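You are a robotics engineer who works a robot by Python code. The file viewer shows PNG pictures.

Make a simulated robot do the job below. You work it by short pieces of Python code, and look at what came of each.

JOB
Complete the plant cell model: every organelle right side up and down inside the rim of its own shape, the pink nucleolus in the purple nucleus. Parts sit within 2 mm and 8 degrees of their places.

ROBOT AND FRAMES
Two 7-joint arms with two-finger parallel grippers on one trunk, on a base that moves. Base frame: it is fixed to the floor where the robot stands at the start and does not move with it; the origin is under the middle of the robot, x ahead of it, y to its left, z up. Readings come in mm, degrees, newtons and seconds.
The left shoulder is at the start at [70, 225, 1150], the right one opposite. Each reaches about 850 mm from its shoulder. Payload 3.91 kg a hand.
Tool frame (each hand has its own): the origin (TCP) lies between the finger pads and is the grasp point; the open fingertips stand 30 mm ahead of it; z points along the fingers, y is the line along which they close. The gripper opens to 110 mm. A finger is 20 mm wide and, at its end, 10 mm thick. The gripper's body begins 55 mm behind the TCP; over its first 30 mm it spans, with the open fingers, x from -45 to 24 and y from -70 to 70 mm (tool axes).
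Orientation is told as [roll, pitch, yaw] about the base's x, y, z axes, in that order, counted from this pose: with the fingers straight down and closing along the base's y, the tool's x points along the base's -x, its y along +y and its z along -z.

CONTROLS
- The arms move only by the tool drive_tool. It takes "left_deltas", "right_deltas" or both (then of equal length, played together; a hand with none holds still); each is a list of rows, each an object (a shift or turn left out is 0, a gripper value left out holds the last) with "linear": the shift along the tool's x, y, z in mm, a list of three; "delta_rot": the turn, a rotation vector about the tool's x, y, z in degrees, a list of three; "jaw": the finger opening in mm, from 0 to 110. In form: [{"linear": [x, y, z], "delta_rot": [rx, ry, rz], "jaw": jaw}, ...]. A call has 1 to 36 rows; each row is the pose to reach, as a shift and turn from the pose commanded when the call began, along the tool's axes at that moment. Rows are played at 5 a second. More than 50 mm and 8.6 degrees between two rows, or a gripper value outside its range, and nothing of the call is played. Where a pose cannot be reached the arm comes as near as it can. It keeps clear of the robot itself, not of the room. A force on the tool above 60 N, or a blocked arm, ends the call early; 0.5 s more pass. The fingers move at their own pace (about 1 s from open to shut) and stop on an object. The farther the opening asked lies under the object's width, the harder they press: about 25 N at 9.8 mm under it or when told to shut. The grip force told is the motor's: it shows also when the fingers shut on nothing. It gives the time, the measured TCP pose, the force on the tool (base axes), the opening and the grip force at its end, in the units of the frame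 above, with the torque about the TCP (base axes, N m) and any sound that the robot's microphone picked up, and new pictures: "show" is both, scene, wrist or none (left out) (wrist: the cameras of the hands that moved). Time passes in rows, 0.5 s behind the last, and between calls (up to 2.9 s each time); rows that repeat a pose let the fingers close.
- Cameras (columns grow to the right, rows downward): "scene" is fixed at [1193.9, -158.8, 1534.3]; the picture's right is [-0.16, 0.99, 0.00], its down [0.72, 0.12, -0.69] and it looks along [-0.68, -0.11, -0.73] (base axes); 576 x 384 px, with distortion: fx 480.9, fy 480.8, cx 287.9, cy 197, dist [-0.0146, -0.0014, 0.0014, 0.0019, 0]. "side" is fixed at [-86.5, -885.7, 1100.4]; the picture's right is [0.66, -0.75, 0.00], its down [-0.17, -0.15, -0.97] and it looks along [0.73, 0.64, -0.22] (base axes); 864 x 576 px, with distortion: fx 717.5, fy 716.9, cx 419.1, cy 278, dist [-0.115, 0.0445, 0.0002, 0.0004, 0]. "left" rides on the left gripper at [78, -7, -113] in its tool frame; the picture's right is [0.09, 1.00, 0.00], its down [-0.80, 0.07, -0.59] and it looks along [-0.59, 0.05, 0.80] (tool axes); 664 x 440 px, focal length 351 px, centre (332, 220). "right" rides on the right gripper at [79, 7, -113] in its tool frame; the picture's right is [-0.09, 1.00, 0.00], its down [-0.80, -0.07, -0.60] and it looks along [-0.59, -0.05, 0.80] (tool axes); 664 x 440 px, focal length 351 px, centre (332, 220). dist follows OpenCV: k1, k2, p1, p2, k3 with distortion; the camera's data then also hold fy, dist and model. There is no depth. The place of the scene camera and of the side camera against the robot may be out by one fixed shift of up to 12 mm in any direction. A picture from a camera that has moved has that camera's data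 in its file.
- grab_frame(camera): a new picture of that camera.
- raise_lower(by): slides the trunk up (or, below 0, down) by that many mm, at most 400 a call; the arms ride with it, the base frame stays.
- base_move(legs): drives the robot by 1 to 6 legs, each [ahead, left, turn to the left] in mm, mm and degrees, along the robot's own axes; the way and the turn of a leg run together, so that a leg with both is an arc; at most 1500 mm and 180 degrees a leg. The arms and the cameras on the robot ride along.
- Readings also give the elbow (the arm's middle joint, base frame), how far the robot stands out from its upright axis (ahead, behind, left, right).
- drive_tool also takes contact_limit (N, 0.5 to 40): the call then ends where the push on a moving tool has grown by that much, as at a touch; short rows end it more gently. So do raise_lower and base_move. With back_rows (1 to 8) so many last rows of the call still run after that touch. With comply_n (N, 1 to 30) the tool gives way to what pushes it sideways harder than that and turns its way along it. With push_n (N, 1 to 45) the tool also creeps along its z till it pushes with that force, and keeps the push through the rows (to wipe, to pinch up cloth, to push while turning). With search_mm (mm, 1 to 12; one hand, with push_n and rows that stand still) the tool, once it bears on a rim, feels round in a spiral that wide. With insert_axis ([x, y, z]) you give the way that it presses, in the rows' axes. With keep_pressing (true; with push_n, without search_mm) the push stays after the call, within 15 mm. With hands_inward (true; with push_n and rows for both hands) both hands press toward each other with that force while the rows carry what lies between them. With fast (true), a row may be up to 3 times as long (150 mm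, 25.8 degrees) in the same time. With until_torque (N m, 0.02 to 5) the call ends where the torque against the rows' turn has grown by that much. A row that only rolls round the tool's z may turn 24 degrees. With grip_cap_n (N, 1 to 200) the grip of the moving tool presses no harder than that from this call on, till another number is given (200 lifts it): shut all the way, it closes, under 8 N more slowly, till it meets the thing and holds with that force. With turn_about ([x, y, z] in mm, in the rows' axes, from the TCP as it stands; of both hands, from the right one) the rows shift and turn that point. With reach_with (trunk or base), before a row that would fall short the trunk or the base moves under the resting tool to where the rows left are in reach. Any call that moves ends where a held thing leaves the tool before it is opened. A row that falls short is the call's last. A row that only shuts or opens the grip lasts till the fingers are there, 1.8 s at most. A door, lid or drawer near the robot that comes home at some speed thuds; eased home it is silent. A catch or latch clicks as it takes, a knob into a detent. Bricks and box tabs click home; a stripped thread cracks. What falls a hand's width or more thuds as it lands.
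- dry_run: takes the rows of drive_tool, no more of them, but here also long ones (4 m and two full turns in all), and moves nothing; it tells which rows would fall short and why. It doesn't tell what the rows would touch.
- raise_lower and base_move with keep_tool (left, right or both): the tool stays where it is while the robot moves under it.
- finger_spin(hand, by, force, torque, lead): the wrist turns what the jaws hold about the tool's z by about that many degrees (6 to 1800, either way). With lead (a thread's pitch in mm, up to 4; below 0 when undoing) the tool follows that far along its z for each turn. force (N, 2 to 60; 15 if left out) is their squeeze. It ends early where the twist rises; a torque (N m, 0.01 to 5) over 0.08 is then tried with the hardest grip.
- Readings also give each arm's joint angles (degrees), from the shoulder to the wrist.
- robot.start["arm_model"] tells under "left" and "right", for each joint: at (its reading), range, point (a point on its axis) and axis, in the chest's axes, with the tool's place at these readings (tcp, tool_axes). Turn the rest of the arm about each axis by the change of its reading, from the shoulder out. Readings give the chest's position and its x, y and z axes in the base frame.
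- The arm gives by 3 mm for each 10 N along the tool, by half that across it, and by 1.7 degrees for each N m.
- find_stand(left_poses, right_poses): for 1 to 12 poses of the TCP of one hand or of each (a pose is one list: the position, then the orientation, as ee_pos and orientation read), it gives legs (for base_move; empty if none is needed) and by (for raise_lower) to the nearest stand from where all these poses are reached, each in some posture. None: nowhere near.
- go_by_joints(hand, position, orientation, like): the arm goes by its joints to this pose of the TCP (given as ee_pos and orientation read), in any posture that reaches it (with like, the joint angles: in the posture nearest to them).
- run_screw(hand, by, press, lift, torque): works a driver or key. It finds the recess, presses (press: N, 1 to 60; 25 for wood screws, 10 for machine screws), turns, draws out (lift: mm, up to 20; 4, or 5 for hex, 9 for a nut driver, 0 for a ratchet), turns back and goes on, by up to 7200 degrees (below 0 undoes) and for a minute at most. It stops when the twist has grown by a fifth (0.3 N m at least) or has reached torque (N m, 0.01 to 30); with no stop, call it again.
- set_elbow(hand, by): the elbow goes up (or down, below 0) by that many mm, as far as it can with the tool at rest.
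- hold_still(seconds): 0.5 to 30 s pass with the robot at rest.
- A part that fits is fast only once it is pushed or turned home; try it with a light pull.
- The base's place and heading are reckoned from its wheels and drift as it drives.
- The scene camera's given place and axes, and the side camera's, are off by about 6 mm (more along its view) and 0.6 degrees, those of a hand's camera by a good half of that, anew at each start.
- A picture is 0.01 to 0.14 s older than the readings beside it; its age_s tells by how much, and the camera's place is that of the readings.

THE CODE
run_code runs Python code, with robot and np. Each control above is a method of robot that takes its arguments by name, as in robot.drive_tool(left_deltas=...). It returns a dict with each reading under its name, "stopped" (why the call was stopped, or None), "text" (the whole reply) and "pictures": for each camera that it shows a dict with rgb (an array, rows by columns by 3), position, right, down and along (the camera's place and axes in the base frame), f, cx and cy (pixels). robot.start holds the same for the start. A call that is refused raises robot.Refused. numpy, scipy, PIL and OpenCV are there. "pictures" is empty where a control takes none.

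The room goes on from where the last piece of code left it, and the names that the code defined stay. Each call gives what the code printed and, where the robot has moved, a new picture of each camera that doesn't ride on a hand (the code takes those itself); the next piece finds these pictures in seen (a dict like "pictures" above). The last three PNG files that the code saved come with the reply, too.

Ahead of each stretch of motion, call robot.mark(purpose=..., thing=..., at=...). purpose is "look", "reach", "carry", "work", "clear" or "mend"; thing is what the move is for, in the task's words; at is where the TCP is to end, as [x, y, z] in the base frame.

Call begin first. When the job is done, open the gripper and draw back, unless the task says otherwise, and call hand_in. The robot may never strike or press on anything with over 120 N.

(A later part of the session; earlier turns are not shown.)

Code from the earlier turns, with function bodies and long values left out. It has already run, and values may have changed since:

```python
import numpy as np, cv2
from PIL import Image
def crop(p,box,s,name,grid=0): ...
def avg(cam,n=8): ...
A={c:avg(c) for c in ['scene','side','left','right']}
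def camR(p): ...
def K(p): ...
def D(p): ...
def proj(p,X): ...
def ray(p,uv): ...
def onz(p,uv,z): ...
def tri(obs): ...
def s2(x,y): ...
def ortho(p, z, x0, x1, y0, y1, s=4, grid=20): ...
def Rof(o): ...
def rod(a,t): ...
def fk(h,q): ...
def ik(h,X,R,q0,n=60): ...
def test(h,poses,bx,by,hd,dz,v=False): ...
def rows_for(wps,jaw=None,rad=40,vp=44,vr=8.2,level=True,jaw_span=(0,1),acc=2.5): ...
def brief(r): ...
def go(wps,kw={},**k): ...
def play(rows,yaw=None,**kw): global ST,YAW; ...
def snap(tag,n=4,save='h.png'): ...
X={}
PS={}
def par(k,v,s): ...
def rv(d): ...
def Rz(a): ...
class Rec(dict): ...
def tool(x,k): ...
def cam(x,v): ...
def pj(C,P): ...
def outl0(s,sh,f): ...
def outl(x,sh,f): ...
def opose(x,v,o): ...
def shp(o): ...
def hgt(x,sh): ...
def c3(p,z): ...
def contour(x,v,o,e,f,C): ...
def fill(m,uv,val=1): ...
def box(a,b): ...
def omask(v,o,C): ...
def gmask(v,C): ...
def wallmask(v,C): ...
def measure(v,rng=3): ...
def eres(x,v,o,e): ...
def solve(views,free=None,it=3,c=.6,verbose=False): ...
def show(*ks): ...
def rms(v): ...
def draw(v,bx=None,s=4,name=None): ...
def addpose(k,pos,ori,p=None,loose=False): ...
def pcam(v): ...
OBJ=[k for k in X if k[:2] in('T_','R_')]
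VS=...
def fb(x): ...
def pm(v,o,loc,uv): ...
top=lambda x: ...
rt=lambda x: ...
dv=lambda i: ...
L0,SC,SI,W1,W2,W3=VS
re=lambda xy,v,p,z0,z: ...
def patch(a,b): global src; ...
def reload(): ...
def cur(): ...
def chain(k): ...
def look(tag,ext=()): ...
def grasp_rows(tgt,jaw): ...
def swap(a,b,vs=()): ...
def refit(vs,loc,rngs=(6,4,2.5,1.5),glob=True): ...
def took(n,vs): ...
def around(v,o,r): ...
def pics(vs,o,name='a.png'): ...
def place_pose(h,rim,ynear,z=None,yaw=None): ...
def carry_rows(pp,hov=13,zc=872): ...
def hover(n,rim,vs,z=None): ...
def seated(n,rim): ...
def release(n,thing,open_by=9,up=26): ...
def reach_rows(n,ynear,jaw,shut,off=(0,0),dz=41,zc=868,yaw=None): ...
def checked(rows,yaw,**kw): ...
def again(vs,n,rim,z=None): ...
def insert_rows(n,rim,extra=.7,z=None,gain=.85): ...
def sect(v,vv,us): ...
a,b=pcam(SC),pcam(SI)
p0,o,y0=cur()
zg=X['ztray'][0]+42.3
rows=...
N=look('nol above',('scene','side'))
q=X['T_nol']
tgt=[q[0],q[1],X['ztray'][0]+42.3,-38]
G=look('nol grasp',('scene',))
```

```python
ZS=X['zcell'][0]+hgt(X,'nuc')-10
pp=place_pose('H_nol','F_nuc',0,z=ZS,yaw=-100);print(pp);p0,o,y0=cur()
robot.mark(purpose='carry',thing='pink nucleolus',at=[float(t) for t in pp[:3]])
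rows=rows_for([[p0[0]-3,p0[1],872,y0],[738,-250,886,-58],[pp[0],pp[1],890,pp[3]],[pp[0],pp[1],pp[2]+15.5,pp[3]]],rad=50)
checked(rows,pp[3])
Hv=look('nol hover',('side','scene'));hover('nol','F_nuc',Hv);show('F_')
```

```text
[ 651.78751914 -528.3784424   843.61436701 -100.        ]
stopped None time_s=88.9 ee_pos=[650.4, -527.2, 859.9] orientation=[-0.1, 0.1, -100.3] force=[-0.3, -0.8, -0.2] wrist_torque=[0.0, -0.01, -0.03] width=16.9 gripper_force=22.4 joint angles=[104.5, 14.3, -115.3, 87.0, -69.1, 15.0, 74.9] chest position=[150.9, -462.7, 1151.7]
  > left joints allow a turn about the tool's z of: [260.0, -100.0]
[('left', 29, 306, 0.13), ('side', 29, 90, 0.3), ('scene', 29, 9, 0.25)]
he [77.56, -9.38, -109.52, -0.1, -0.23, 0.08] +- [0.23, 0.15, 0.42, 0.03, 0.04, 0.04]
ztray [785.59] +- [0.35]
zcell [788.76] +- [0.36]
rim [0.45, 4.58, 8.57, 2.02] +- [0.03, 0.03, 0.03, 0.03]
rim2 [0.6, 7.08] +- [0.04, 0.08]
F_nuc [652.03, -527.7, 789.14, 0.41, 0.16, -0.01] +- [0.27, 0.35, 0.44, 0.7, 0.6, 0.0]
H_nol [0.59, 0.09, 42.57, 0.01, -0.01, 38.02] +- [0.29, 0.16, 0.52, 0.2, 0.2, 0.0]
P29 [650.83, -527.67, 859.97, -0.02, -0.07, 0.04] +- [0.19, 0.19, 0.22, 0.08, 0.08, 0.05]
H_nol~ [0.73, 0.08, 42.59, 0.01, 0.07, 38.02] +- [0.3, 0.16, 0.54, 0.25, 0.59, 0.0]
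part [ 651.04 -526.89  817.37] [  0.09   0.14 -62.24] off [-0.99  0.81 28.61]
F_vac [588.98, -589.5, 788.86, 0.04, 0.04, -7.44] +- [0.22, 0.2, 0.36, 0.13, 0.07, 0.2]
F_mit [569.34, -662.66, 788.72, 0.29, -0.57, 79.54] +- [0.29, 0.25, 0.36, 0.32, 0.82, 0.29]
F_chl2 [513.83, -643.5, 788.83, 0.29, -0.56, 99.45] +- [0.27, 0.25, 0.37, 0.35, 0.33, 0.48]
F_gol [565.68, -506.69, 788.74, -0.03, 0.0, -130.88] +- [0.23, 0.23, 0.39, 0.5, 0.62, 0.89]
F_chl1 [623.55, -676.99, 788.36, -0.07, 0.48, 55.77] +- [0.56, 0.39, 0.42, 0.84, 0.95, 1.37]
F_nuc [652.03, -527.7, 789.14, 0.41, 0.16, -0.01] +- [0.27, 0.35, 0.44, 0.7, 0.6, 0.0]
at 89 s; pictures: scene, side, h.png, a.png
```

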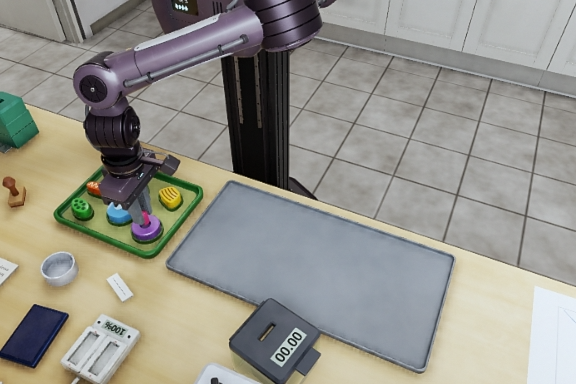

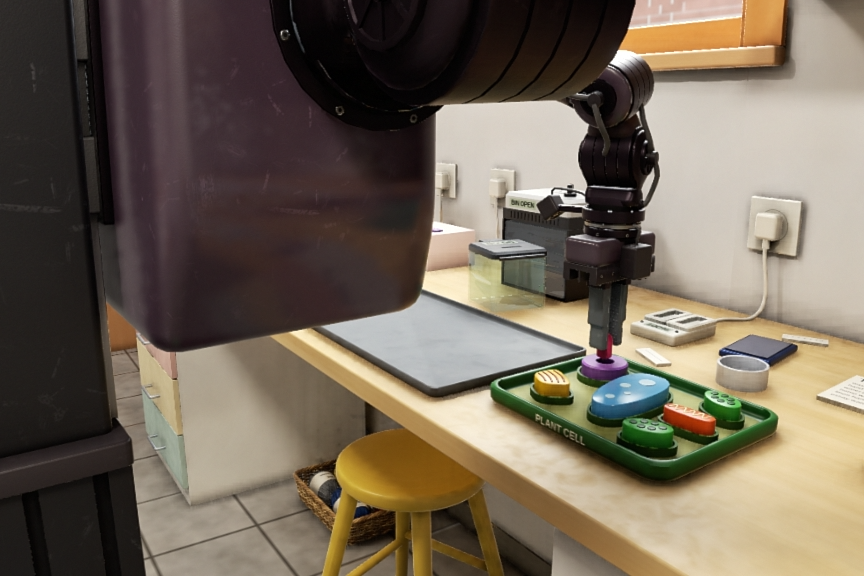

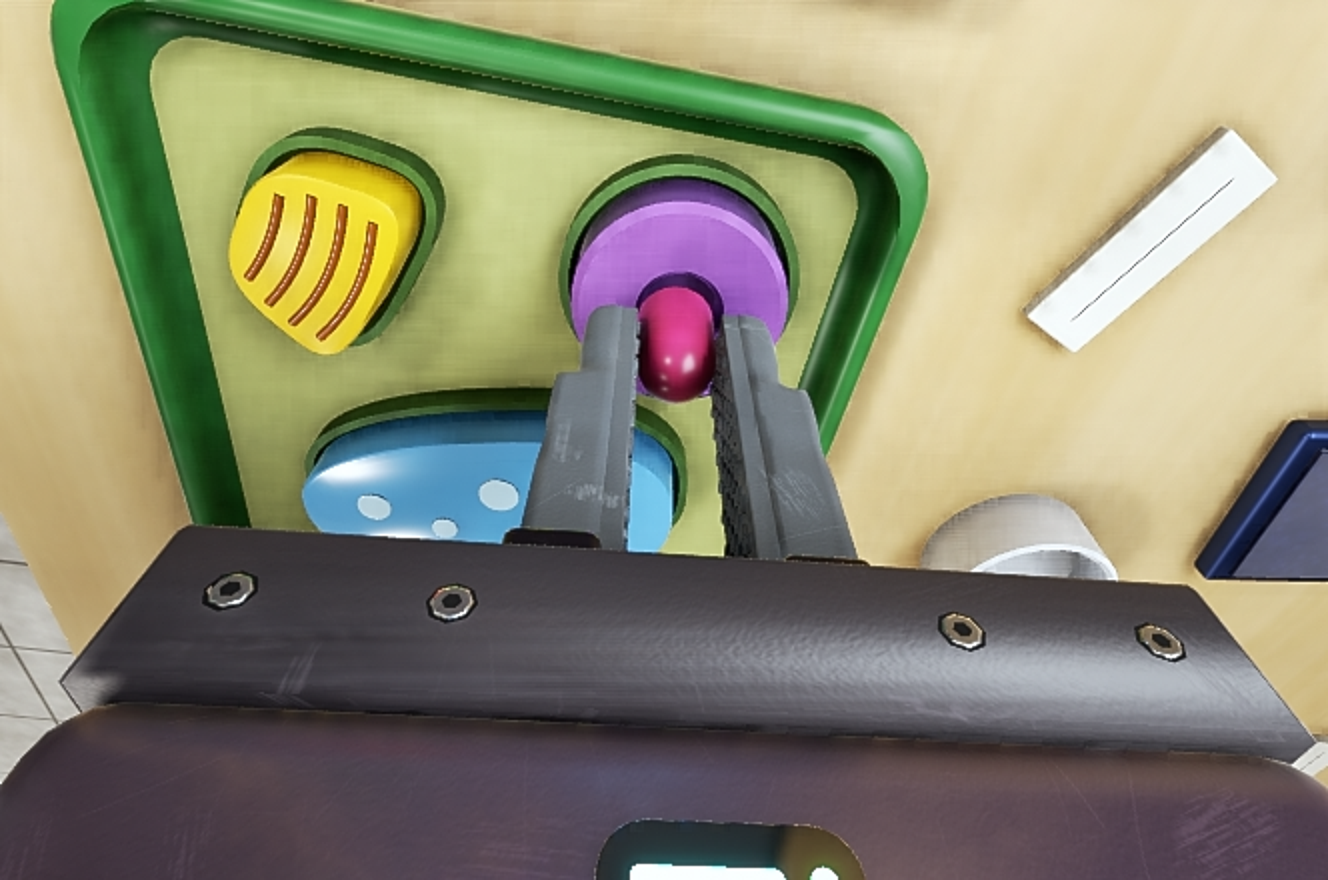

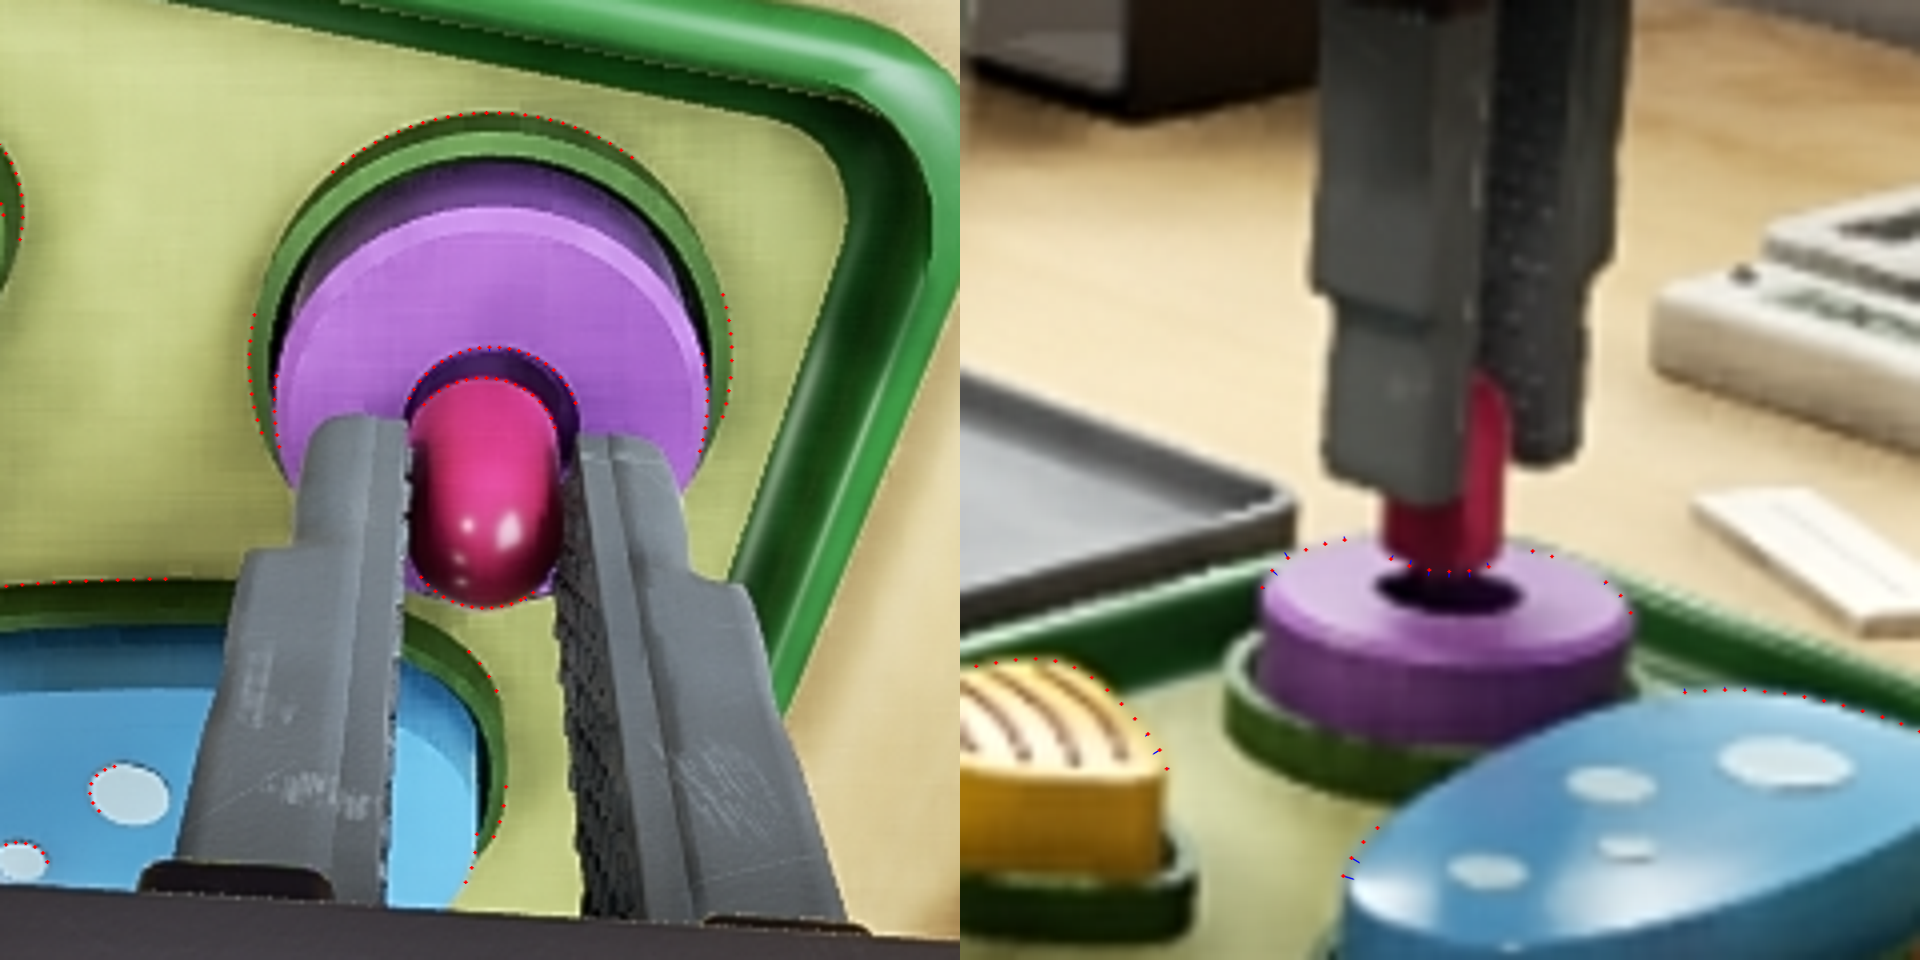

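```python
ZS=X['zcell'][0]+hgt(X,'nuc')-10
play(insert_rows('nol','F_nuc',gain=.97,extra=1.1,z=ZS),contact_limit=7);Iv=seated('nol','F_nuc');print(ZS)
```

```text
target [ 651.81 -528.41  843.78 -100.26] down 17.28118846471714
stopped None time_s=90.4 ee_pos=[651.8, -527.8, 845.1] orientation=[-0.1, 0.1, -100.3] force=[0.7, 0.2, 3.7] wrist_torque=[0.01, -0.05, -0.01] width=16.9 gripper_force=22.2 joint angles=[102.7, 13.6, -116.1, 85.6, -67.9, 13.8, 74.5] chest position=[150.6, -462.7, 1151.8]
  > left joints allow a turn about the tool's z of: [260.0, -100.0]
[('left', 30, 238, 0.14), ('side', 30, 79, 0.27)]
H_nol~ [0.73, 0.08, 42.59, 0.01, 0.07, 38.02] +- [0.3, 0.16, 0.54, 0.25, 0.59, 0.0]
P30 [652.06, -528.45, 844.14, -0.09, -0.06, 0.04] +- [0.07, 0.07, 0.11, 0.05, 0.05, 0.04]
H_nol~~ [0.84, 0.05, 42.7, 0.02, -0.09, 38.02] +- [0.48, 0.18, 0.61, 0.29, 1.25, 0.0]
part [ 652.24 -527.61  801.44] [-5.000e-02 -5.000e-02 -6.225e+01] off [ 0.21  0.09 12.68]
801.1893250060672
at 90 s; pictures: scene, side, h.png, a.png
```

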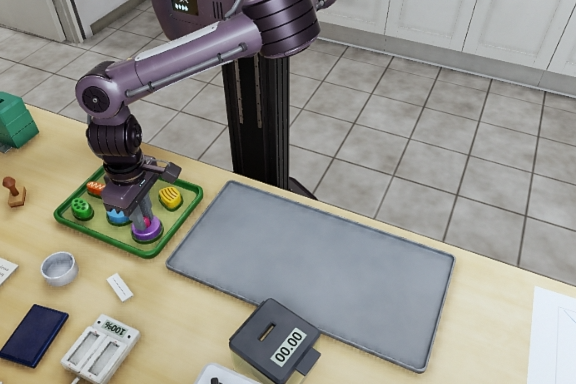

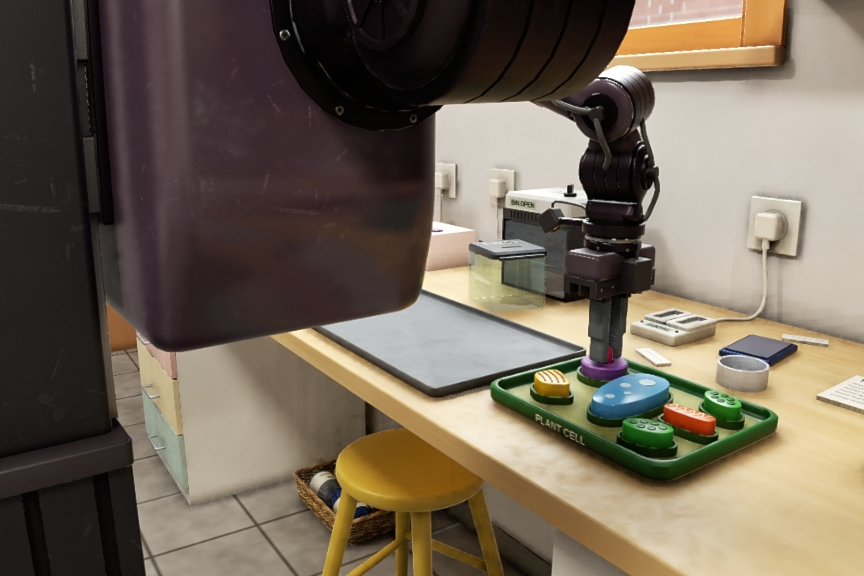

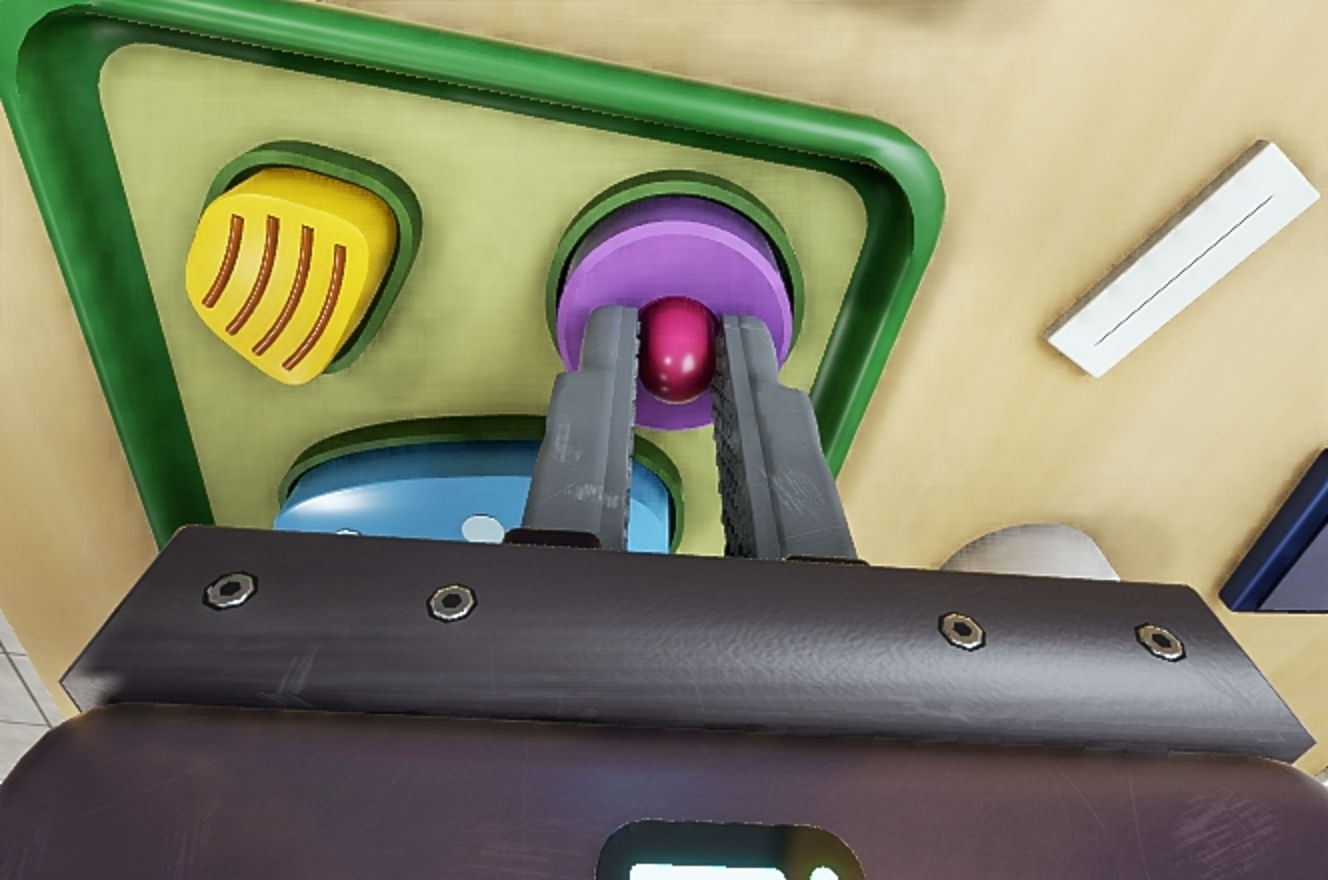

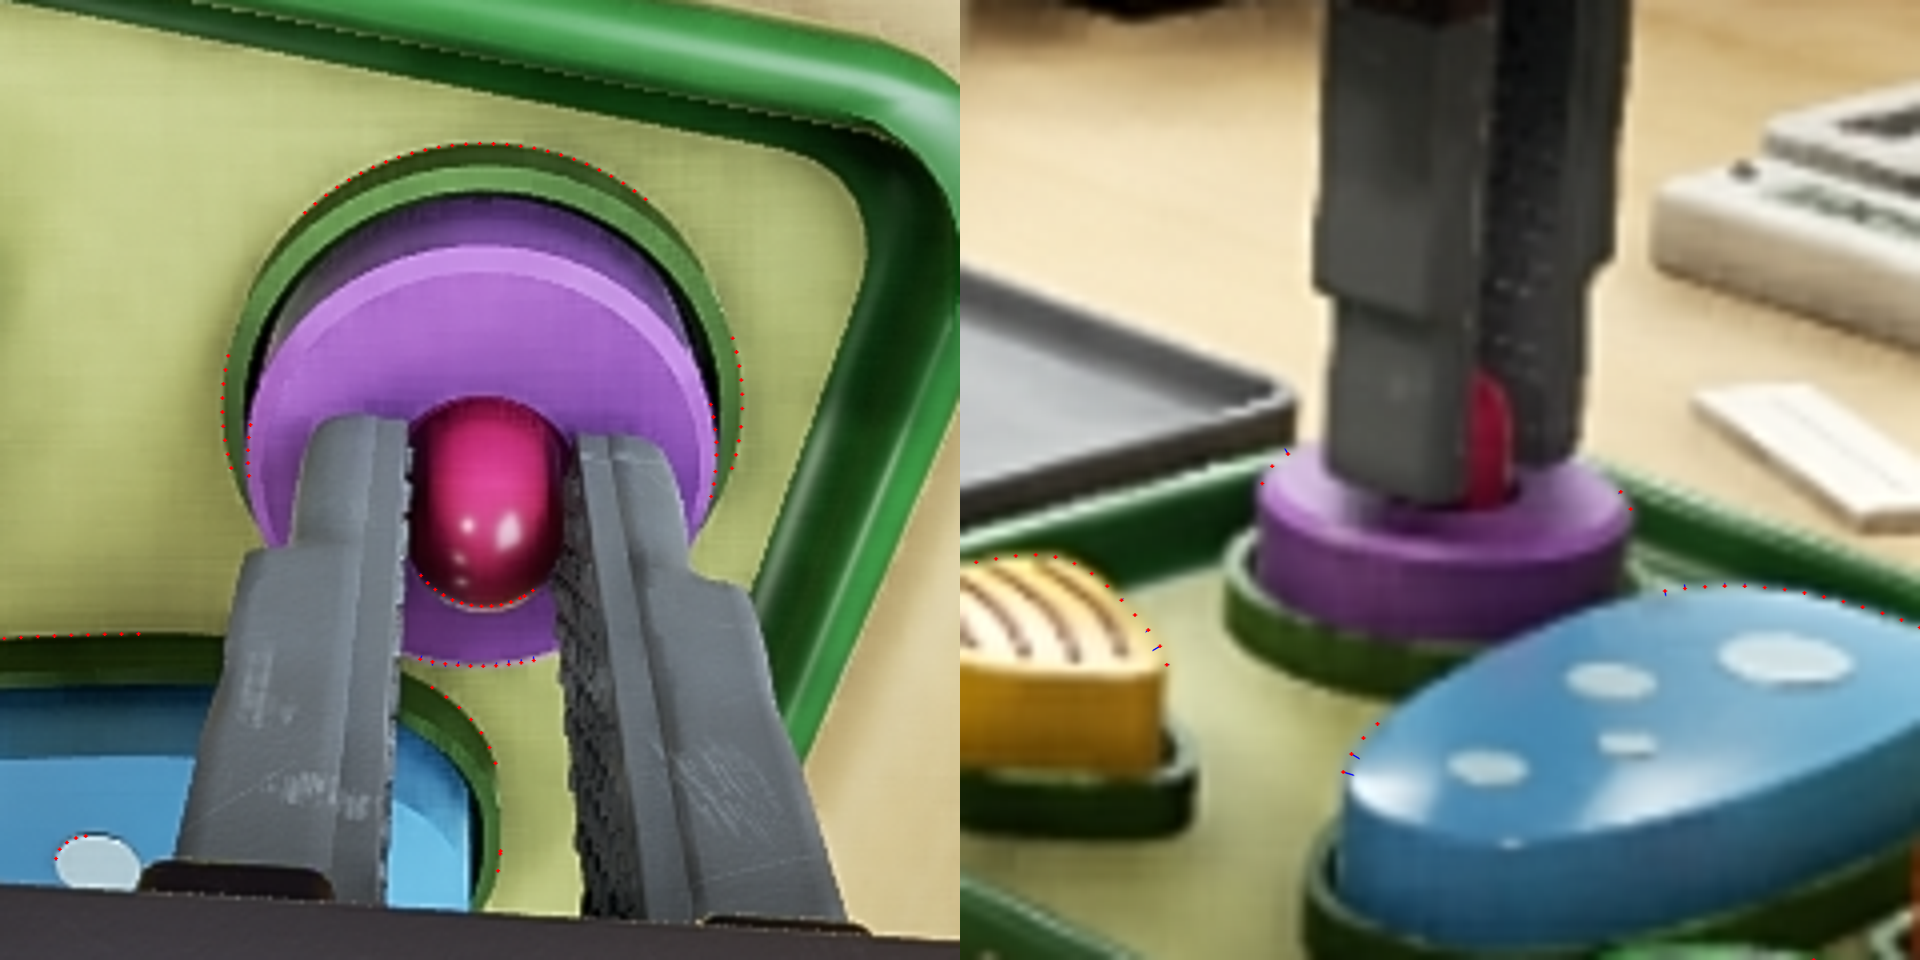

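```python
p0,o,y0=cur();h=[k for k in OBJ if k.startswith('H_')][0];t,R=opose(X,VS[-1],h)
robot.mark(purpose='clear',thing='pink nucleolus',at=[602,-520,975])
rows=[dict(jaw=27.)]+rows_for([[p0[0],p0[1],p0[2]+60,y0],[602,-520,975,y0]],jaw=110,jaw_span=(.2,1),rad=30,vp=36)
checked(rows,y0)
par('F_nol',np.r_[t,0,0,0],[1,1,1,3,3,1e-5]);swap(h,'F_nol')
E=look('end',('side','scene'))
for k in X:
    if k[:2]=='F_': PS[k][:5]=[2,2,2,3,3]
refit(E,[k for k in X if k[:2]=='F_'],rngs=(4,2.5,1.5))
for n,r_ in dict(vac='R_vac',mit='R_mit',chl2='R_chlA',chl1='R_chlB',gol='R_gol',nuc='R_nuc').items():
    f=X['F_'+n];print(n,'off',(f[:3]-np.r_[X[r_][:2],X['zcell']]).round(2),'tilt',f[3:5].round(1),'turn',round((f[5]-X[r_][2]+90)%180-90,1))
print('nol',(X['F_nol'][:3]-np.r_[X['F_nuc'][:2],ZS]).round(2),X['F_nol'][3:5].round(1))
crop(E[1],(480,335,790,490),5,'a.png')
Image.fromarray(np.hstack([A['scene']['rgb'],E[2]['rgb']])).save('b.png')
```

```text
stopped None time_s=92.9 ee_pos=[601.5, -520.3, 972.9] orientation=[0.3, -0.2, -100.2] force=[0.2, -0.5, -0.2] wrist_torque=[0.0, -0.02, 0.01] width=110.1 gripper_force=0.1 joint angles=[123.6, 17.9, -114.0, 102.3, -70.3, 27.9, 85.3] chest position=[152.9, -462.6, 1150.3]
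  > left joints allow a turn about the tool's z of: [280.0, -90.0]
[('left', 31, 602, 0.15), ('side', 31, 94, 0.28), ('scene', 31, 75, 0.2)]
vac off [-0.2   0.62  0.08] tilt [0. 0.] turn 0.2
mit off [ 0.43 -0.49 -0.03] tilt [ 0.2 -0.9] turn 0.2
chl2 off [-0.06  0.27  0.13] tilt [ 0.1 -0.6] turn 0.3
chl1 off [-1.52  0.12 -0.18] tilt [0.5 2.3] turn -0.0
gol off [-0.08  0.11 -0.01] tilt [-0.2  0. ] turn -0.6
nuc off [-0.27  0.36  0.34] tilt [1.1 0.3] turn -0.0
nol [-0.01 -0.02 -0.54] [-0.1 -0.2]
at 93 s; pictures: scene, side, h.png, a.png, b.png
```

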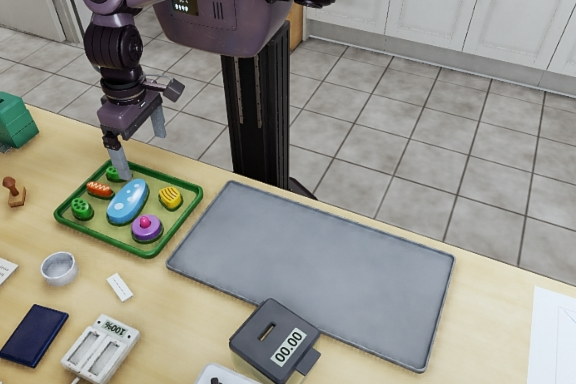

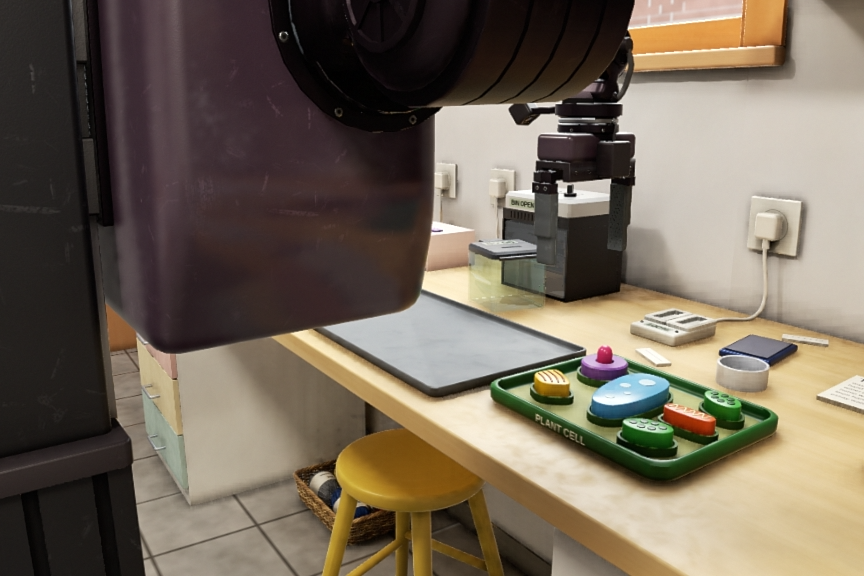

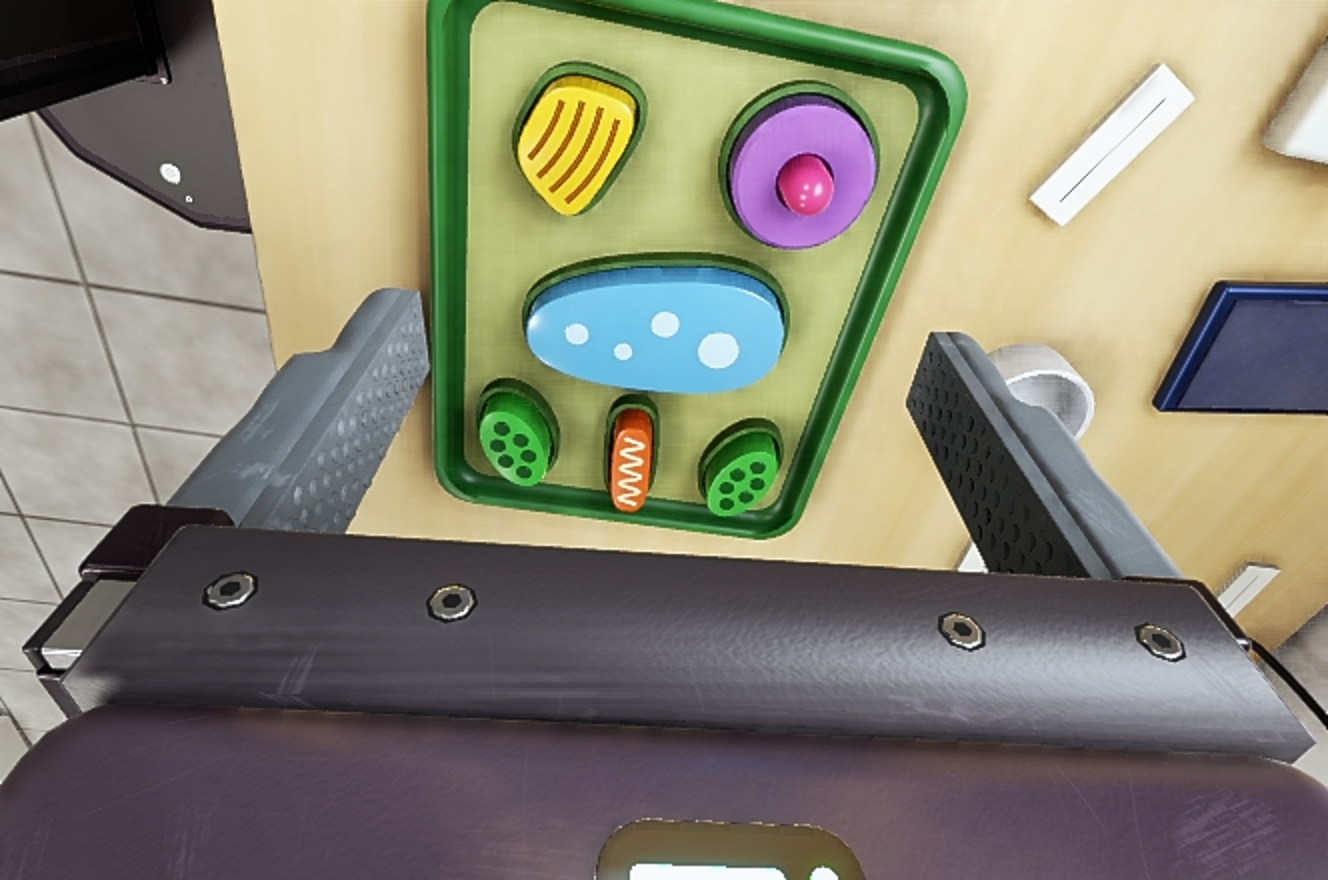

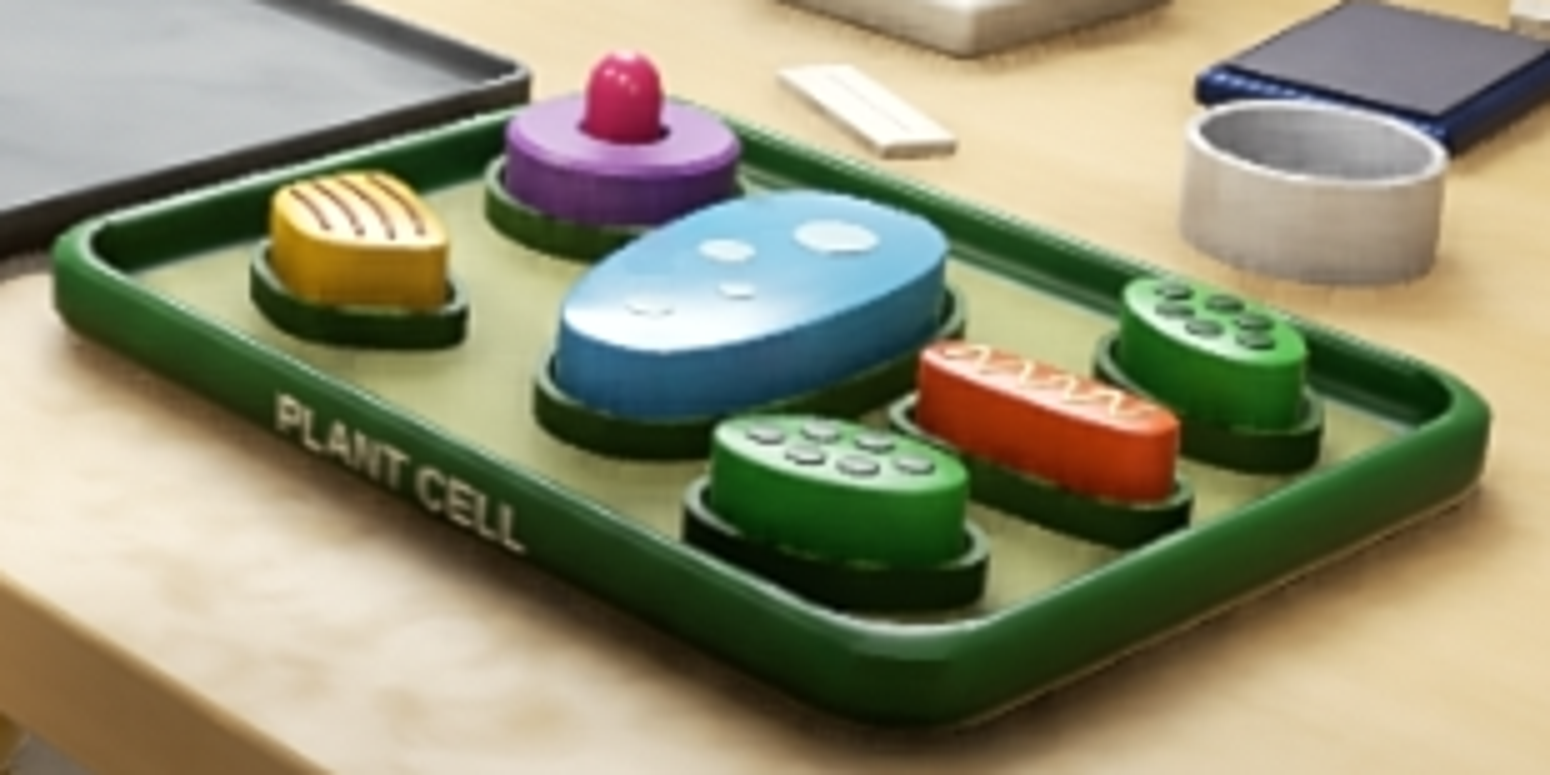

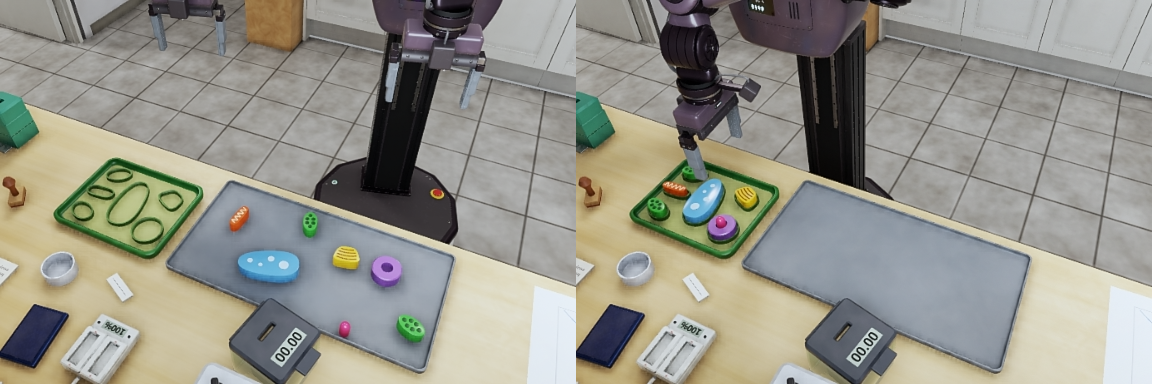

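Request:
hand_in()

```text
Handed in.
```

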